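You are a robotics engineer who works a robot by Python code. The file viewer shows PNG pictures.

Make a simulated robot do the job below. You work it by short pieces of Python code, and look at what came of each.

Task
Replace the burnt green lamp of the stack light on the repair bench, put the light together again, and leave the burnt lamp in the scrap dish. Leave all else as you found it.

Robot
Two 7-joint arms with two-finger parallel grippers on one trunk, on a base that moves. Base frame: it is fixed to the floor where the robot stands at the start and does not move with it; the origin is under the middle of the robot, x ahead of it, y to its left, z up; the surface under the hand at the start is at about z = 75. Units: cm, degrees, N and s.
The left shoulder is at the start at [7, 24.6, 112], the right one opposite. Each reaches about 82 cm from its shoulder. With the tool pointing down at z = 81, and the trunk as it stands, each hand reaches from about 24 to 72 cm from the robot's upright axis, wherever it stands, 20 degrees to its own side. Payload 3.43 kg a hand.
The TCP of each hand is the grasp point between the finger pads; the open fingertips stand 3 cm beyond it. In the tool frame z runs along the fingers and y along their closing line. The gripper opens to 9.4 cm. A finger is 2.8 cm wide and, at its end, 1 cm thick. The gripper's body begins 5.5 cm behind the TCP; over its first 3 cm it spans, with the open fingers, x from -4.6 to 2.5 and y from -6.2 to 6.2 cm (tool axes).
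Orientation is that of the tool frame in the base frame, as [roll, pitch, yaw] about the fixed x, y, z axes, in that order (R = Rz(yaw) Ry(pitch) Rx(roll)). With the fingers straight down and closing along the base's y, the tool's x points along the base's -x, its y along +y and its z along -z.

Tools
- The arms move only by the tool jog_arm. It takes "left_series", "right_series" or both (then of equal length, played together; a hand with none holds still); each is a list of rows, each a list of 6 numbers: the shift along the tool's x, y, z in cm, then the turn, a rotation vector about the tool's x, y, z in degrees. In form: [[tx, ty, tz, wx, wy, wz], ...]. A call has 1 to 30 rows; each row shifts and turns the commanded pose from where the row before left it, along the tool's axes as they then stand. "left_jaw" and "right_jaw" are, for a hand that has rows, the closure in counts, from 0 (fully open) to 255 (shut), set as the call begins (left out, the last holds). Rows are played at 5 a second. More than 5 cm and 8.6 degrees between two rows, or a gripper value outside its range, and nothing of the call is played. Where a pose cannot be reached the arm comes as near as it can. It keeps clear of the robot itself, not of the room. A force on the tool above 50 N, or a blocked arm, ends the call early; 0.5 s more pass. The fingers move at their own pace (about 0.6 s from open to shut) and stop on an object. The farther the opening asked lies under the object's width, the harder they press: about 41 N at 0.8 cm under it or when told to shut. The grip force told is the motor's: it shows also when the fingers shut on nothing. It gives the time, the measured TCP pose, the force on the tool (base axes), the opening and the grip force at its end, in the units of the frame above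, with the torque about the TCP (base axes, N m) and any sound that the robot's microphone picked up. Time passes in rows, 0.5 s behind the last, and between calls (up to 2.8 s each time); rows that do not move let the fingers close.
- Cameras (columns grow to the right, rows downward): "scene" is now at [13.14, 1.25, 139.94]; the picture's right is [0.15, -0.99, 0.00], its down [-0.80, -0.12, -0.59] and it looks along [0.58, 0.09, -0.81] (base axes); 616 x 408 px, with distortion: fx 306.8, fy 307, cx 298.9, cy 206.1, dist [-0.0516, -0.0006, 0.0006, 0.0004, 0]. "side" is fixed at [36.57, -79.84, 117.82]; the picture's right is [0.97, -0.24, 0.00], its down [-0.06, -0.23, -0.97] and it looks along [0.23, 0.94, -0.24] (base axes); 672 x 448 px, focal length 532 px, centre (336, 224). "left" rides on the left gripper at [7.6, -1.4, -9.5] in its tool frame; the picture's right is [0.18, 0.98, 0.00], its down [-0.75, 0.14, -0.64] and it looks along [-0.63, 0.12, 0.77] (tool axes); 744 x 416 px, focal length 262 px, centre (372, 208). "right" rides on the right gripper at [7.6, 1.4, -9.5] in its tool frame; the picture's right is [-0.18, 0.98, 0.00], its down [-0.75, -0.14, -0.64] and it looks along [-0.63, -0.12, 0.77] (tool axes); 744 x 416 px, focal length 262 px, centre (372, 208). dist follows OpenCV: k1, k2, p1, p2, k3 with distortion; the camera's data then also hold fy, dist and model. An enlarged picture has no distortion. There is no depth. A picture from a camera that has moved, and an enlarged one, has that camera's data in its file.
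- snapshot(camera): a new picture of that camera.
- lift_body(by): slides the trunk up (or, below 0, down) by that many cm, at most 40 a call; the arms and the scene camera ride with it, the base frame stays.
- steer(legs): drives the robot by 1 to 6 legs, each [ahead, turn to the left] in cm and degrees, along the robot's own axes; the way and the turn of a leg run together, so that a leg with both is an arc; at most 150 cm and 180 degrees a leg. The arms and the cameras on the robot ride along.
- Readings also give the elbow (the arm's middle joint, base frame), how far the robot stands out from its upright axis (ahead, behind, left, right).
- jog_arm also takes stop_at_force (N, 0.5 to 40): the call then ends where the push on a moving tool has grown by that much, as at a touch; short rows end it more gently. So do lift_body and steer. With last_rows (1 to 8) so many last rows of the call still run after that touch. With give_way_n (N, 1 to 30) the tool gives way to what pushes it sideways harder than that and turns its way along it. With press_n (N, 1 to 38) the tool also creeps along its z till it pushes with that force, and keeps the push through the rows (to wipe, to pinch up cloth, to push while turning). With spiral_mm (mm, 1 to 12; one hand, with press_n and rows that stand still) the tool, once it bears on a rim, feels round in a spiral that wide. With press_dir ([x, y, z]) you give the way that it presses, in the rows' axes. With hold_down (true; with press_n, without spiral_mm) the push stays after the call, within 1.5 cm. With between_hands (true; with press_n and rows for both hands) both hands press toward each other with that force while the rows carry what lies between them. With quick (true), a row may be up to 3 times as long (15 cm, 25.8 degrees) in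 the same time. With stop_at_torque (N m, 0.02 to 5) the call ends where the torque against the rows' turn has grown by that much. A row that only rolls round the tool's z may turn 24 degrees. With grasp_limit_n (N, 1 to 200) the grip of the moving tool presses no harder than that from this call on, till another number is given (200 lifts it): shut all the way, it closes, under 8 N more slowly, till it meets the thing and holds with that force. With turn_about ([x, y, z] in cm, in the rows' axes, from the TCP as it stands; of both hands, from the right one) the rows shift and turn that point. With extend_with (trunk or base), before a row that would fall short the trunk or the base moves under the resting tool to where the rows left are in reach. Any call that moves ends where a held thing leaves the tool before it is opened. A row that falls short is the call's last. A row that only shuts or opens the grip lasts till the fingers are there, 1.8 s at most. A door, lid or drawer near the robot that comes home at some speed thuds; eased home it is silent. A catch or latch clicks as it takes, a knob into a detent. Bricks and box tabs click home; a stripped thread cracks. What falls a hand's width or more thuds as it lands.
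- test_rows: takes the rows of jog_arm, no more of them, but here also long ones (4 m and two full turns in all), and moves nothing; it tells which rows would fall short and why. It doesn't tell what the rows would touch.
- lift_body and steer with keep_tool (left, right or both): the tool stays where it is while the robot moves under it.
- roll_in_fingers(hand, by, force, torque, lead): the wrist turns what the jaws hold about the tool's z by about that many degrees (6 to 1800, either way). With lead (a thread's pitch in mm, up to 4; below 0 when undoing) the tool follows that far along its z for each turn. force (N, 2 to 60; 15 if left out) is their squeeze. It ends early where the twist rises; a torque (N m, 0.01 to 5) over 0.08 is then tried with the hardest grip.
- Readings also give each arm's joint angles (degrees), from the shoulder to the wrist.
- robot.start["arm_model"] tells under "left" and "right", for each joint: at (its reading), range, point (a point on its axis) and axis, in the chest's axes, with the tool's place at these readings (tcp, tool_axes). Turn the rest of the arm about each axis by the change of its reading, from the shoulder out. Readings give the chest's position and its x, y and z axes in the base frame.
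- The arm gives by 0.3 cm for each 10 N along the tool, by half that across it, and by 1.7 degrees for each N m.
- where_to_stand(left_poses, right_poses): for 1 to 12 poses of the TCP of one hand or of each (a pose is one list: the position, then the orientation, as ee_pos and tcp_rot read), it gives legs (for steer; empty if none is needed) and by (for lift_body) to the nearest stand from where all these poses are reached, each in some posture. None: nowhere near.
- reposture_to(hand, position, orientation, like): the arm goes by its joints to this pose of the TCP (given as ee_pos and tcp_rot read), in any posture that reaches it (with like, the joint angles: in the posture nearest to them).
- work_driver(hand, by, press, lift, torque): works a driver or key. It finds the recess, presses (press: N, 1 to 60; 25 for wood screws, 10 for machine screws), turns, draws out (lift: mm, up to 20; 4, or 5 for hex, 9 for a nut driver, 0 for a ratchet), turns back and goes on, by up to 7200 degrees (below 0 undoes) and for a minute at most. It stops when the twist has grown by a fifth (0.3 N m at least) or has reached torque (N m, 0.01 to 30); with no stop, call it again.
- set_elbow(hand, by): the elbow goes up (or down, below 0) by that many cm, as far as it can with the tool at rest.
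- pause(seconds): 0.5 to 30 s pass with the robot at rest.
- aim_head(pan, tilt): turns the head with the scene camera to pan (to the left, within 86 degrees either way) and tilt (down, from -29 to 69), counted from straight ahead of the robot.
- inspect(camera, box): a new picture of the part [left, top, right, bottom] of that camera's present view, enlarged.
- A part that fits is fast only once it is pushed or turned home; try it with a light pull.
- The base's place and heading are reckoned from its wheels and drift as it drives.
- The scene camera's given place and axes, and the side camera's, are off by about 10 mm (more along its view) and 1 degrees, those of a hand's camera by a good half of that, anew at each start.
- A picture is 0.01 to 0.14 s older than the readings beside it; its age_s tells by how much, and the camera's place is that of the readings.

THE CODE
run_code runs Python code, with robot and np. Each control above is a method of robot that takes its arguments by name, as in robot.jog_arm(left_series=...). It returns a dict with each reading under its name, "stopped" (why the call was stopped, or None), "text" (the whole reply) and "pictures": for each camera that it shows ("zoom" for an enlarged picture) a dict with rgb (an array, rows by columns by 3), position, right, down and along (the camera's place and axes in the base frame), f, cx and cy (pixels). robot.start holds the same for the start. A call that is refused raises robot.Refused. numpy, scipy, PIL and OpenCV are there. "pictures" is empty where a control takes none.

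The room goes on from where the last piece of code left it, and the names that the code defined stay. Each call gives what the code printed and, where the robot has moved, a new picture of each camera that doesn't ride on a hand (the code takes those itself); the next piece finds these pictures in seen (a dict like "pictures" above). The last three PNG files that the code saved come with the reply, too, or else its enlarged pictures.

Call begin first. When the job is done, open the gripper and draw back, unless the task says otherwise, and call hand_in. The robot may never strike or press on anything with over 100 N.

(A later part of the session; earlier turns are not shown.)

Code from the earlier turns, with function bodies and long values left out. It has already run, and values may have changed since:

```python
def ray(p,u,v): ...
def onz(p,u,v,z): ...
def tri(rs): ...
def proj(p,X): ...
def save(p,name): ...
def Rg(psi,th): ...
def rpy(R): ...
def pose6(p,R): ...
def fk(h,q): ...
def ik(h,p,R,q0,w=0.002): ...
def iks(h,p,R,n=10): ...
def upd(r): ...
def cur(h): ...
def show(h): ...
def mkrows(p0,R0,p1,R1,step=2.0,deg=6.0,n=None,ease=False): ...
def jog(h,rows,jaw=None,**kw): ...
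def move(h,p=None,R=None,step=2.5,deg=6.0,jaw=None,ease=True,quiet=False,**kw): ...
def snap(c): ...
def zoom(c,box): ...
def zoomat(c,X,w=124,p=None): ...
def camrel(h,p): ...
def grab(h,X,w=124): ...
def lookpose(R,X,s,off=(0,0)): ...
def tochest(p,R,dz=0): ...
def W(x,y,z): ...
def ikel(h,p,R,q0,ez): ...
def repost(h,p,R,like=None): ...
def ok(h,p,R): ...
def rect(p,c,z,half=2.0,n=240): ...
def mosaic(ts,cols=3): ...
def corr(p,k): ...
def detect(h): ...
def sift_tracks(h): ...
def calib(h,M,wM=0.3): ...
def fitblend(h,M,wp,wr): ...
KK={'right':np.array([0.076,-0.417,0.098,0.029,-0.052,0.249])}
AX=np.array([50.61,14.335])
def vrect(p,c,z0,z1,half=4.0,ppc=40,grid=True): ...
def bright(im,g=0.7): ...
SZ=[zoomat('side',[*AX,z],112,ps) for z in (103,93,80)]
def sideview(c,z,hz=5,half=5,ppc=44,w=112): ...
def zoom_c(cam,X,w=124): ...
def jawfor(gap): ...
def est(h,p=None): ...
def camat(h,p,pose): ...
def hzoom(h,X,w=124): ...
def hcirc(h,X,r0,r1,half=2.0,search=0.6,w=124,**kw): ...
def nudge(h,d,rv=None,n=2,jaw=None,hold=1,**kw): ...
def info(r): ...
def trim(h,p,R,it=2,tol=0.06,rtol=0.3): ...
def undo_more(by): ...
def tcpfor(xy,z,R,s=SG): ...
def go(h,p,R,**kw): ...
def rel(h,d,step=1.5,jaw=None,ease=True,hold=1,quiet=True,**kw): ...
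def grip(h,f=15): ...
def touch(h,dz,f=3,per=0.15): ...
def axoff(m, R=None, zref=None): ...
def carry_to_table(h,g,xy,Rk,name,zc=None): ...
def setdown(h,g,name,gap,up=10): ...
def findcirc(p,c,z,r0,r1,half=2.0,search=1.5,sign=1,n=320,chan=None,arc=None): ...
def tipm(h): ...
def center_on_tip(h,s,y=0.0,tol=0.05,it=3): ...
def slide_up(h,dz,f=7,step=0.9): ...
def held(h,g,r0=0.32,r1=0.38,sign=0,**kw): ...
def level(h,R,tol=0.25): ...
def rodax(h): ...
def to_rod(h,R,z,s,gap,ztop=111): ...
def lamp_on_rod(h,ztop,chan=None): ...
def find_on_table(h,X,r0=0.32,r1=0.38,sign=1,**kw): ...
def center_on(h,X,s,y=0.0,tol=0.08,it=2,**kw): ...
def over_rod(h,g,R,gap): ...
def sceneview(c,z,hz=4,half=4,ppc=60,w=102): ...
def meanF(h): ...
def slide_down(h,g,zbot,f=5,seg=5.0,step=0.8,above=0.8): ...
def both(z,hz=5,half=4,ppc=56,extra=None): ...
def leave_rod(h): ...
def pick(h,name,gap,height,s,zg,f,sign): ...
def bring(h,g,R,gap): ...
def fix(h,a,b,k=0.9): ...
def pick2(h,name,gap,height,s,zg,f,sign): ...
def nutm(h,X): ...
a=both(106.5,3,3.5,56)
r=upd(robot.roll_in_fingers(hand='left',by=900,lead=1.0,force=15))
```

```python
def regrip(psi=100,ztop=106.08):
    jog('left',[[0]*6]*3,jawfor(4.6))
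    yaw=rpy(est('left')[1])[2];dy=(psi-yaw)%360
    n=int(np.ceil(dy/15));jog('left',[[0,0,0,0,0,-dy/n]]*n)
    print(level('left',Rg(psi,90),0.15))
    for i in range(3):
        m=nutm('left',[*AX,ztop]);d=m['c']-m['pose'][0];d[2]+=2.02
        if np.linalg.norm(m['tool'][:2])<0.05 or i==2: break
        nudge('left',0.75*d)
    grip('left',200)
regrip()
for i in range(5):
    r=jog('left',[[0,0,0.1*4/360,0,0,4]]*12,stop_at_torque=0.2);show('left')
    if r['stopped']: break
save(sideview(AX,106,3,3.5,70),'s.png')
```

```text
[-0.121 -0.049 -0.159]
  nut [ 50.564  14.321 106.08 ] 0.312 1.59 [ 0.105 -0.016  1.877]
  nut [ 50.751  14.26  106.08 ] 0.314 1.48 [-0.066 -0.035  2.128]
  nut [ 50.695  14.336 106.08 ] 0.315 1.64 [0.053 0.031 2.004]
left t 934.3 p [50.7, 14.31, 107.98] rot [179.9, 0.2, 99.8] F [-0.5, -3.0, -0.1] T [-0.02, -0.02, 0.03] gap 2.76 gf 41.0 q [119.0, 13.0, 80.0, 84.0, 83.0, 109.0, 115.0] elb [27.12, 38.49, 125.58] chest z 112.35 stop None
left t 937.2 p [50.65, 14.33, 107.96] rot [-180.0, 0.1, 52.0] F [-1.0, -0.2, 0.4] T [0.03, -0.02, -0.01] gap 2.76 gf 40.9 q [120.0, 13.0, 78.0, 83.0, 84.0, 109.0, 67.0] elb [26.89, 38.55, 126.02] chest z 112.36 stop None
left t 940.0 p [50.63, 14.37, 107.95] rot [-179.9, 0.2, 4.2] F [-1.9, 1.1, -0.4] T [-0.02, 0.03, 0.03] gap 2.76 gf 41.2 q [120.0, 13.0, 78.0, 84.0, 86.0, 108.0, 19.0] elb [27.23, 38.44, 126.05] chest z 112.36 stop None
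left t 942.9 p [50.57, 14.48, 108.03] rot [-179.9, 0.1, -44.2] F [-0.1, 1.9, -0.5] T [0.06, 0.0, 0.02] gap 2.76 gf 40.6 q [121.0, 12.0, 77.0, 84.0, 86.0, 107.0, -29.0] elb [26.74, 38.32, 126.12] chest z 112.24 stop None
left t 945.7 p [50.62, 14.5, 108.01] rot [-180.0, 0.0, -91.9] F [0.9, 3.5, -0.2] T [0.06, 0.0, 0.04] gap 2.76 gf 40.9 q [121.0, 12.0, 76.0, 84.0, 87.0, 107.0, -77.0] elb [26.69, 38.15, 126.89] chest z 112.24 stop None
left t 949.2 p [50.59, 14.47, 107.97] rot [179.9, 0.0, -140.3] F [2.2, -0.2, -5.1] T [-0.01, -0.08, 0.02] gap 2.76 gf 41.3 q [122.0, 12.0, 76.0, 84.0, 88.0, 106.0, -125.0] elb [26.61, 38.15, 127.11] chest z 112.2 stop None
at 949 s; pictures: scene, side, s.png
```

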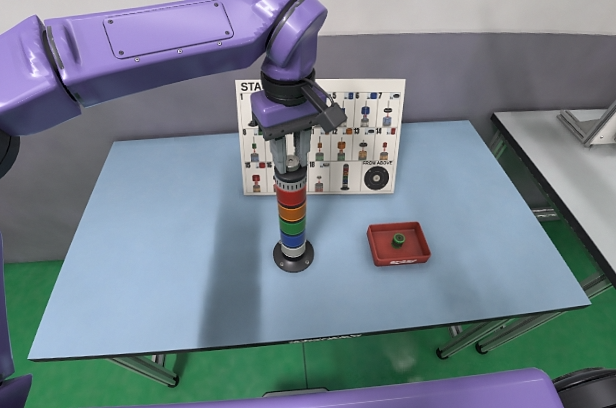

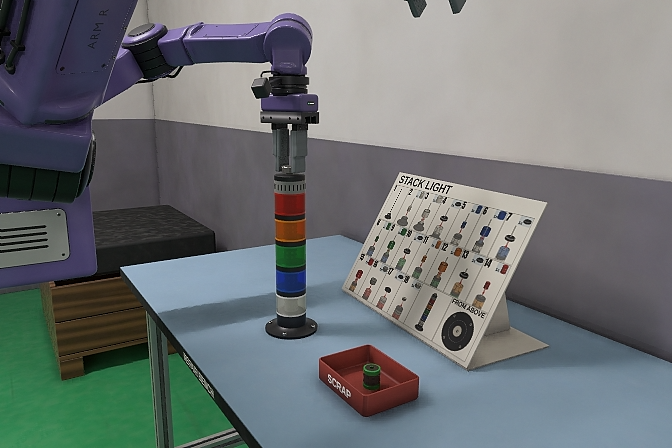

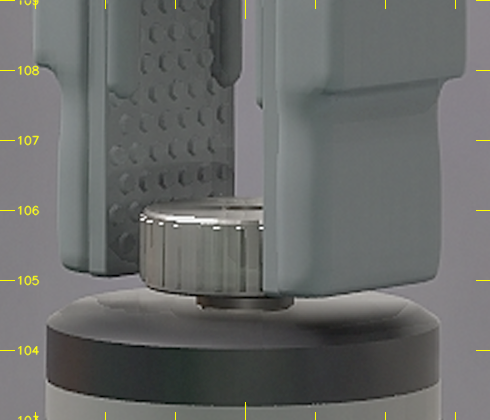

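```python
regrip(ztop=106.02)
for i in range(12):
    r=jog('left',[[0,0,0.1*2.5/360,0,0,2.5]]*8+[[0]*6]*2,stop_at_torque=0.2)
    print(r['left_tcp_rot'],r['left_torque'],r['left_contact_force'],r['stopped'],[l for l in r['text'].split('\n') if 'sound' in l])
    if r['stopped'] or r['left_torque'][2]>0.2: break
show('left')
save(sideview(AX,106,3,3.5,70),'s.png')
```

```text
[-0.384  0.142 -0.363]
  nut [ 50.662  14.383 106.02 ] 0.303 1.34 [-0.012  0.032  2.031]
left t 959.1 p [50.61, 14.45, 108.06] rot [-179.9, 0.4, 99.6] F [0.9, 1.0, 0.6] T [-0.02, -0.03, -0.04] gap 2.77 gf 40.9 q [118.0, 13.0, 80.0, 84.0, 82.0, 110.0, 114.0] elb [27.01, 38.52, 125.69] chest z 112.19 stop None
[-180.0, 0.2, 80.0] [0.01, 0.01, 0.03] [1.9, 0.8, -0.7] None []
[-179.8, 0.2, 60.1] [0.03, 0.01, 0.09] [-0.6, 1.4, -0.1] None []
[-179.9, 0.3, 40.2] [-0.02, -0.02, 0.06] [2.2, 0.0, 0.1] None []
[-179.8, 0.4, 20.2] [0.27, 0.03, 0.09] [2.8, -0.3, 0.2] None []
[179.9, 0.3, 0.1] [0.27, 0.0, 0.15] [2.5, 0.1, -0.9] None []
[180.0, 0.1, -19.9] [-0.03, -0.01, 0.15] [1.5, 0.9, -0.3] None []
[179.9, 0.1, -39.7] [0.05, -0.02, 0.17] [1.4, 0.4, -0.2] None []
[179.9, 0.0, -59.9] [-0.07, 0.03, 0.18] [2.5, -1.2, 0.0] None []
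[-180.0, -0.2, -79.9] [0.0, 0.01, 0.18] [1.1, 0.3, -0.9] None []
[-179.9, -0.2, -99.9] [0.02, -0.1, 0.12] [-1.4, -2.7, -0.2] None []
[-179.8, -0.4, -119.7] [-0.07, -0.05, 0.27] [-1.2, -0.1, -0.2] None []
left t 983.0 p [50.62, 14.39, 108.06] rot [-179.8, -0.4, -119.7] F [-1.2, -0.1, -0.2] T [-0.07, -0.05, 0.27] gap 2.77 gf 40.6 q [121.0, 13.0, 77.0, 84.0, 87.0, 106.0, -104.0] elb [26.73, 38.18, 126.42] chest z 112.23 stop None
at 983 s; pictures: scene, side, s.png
```

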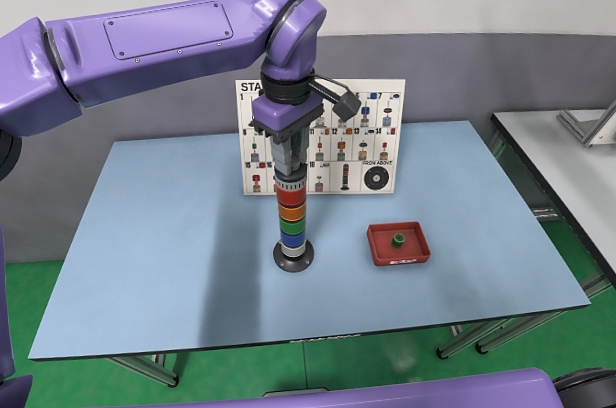

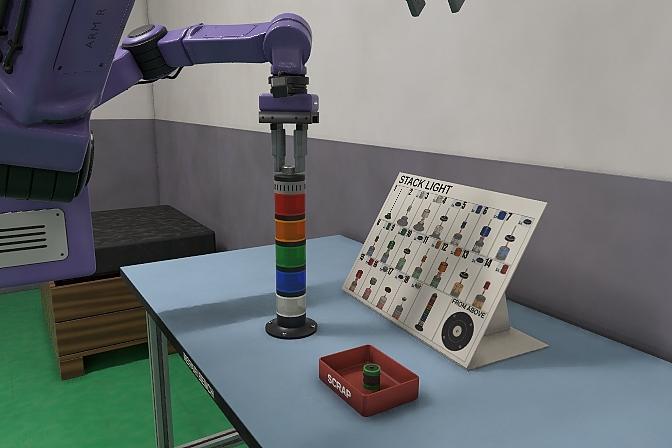

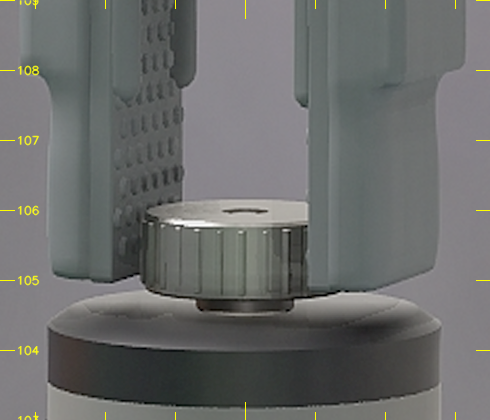

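```python
for i in range(3):
    r=upd(robot.pause(seconds=1.0));print(r['left_torque'],r['left_contact_force'])
jog('left',[[0]*6]*3,jawfor(5.0))
r=upd(robot.pause(seconds=1.0));print(r['left_torque'],r['left_contact_force'])
ps=snap('side');SZ2=[zoomat('side',[*AX,z],112,ps) for z in (103,93,80)]
a=bright(vrect(corr(SZ[0],KK['side']),AX,102,107,3.2,90));b=bright(vrect(corr(SZ2[0],KK['side']),AX,102,107,3.2,90))
save(np.hstack([a,b]),'s.png')
save(np.hstack([bright(vrect(corr(p,KK['side']),AX,z-6,z+6,3.6,38)) for i,z in ((1,93.5),(2,81)) for p in (SZ[i],SZ2[i])]),'t.png')
```

```text
[-0.02, 0.01, 0.08] [-1.3, -0.2, -0.3]
[-0.04, 0.01, 0.07] [-1.6, 0.4, -0.4]
[-0.04, -0.03, 0.09] [-2.2, 0.2, 0.0]
[0.0, -0.03, -0.02] [0.4, -0.4, 0.2]
at 988 s; pictures: scene, side, s.png, t.png
```

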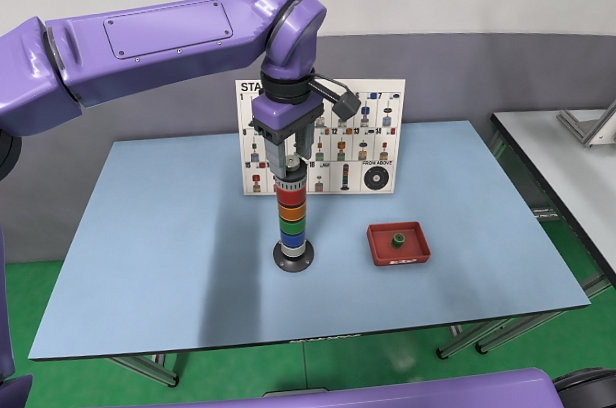

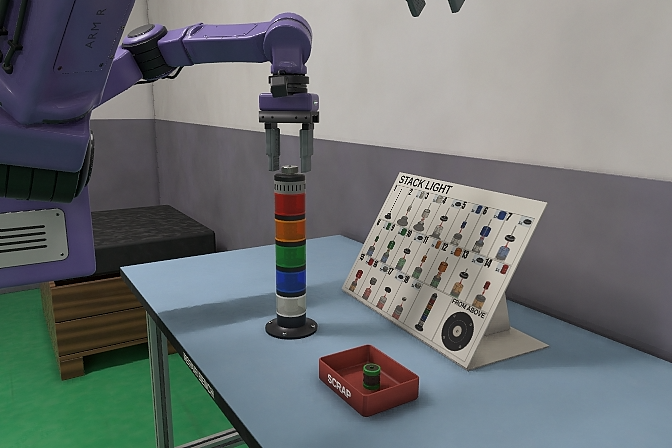

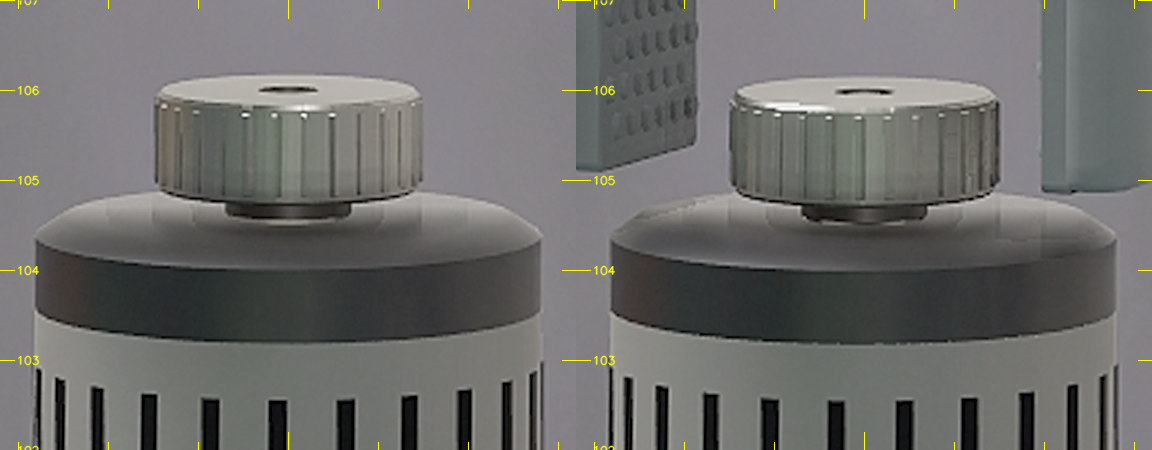

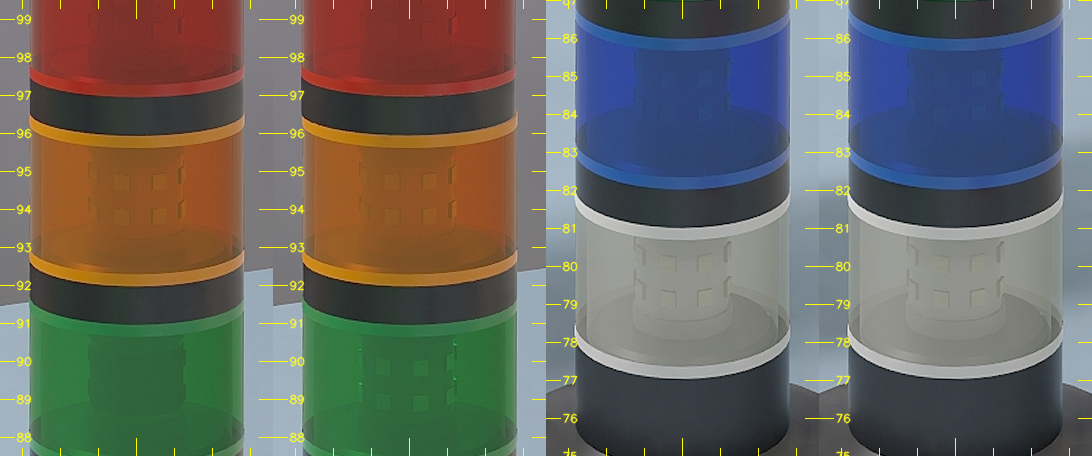

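```python
rel('left',[0,0,8],step=1.5)
go('left',W(50,28,122),Rg(-60,90),step=3,jaw=0,quiet=True)
jog('right',[[0]*6]*3,0)
r=upd(robot.pause(seconds=5));show('left');show('right')
ps=snap('side');z=zoomat('side',[*AX,103],112,ps)
a=bright(vrect(corr(SZ[0],KK['side']),AX,102,107,3.2,90));b=bright(vrect(corr(z,KK['side']),AX,102,107,3.2,90))
save(np.hstack([a,b]),'s.png')
save(zoom('side',[220,150,560,425]),'f.png')
save(zoom('scene',[230,130,450,290]),'g.png')
```

```text
left t 999.4 p [43.73, 43.25, 122.11] rot [-179.9, 0.3, -59.9] F [-0.3, 0.2, 0.9] T [0.02, -0.01, 0.0] gap 9.42 gf 0.0 q [146.0, 42.0, 57.0, 80.0, 77.0, 134.0, -96.0] elb [12.38, 48.15, 130.82] chest z 112.23 stop None
right t 999.4 p [66.65, -7.87, 132.11] rot [-180.0, -44.9, 37.4] F [-0.1, -0.2, -1.1] T [0.03, 0.01, 0.04] gap 9.38 gf 0.2 q [169.0, 42.0, 36.0, 85.0, 114.0, 73.0, -16.0] elb [30.72, -34.83, 134.14] chest z 112.23 stop None
at 999 s; pictures: scene, side, s.png, f.png, g.png
```

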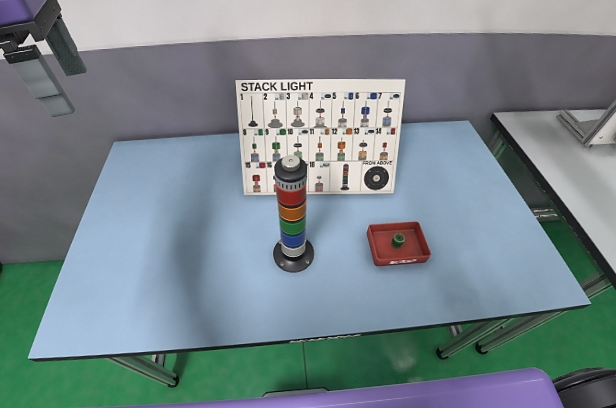

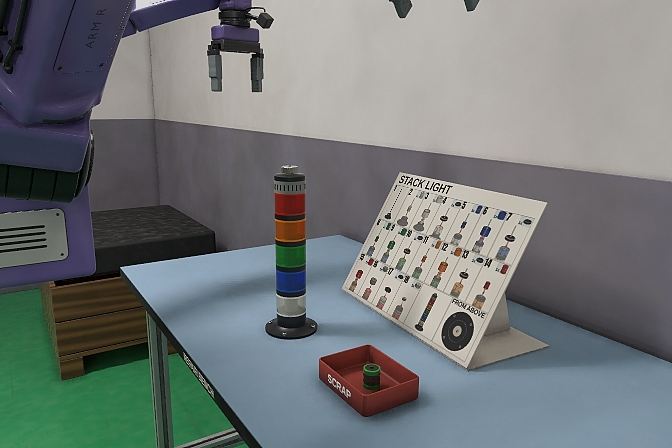

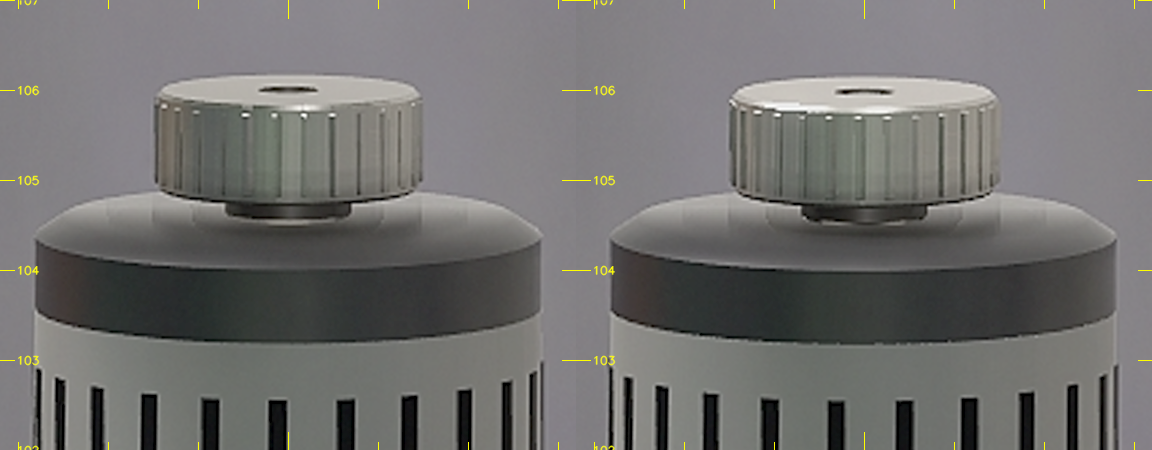

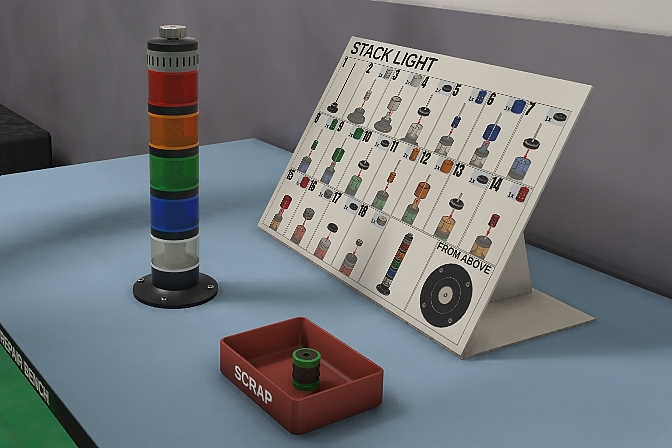

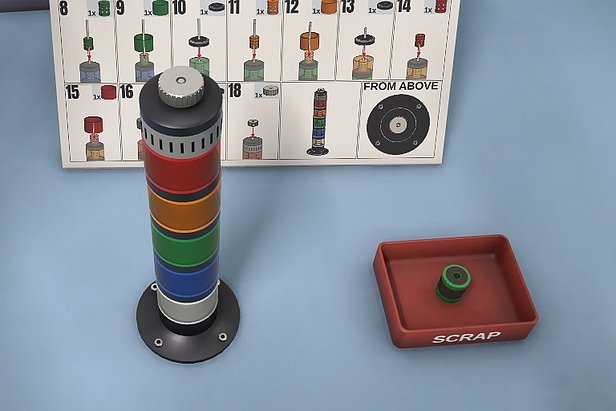

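Request:
hand_in()

```text
Handed in.
```

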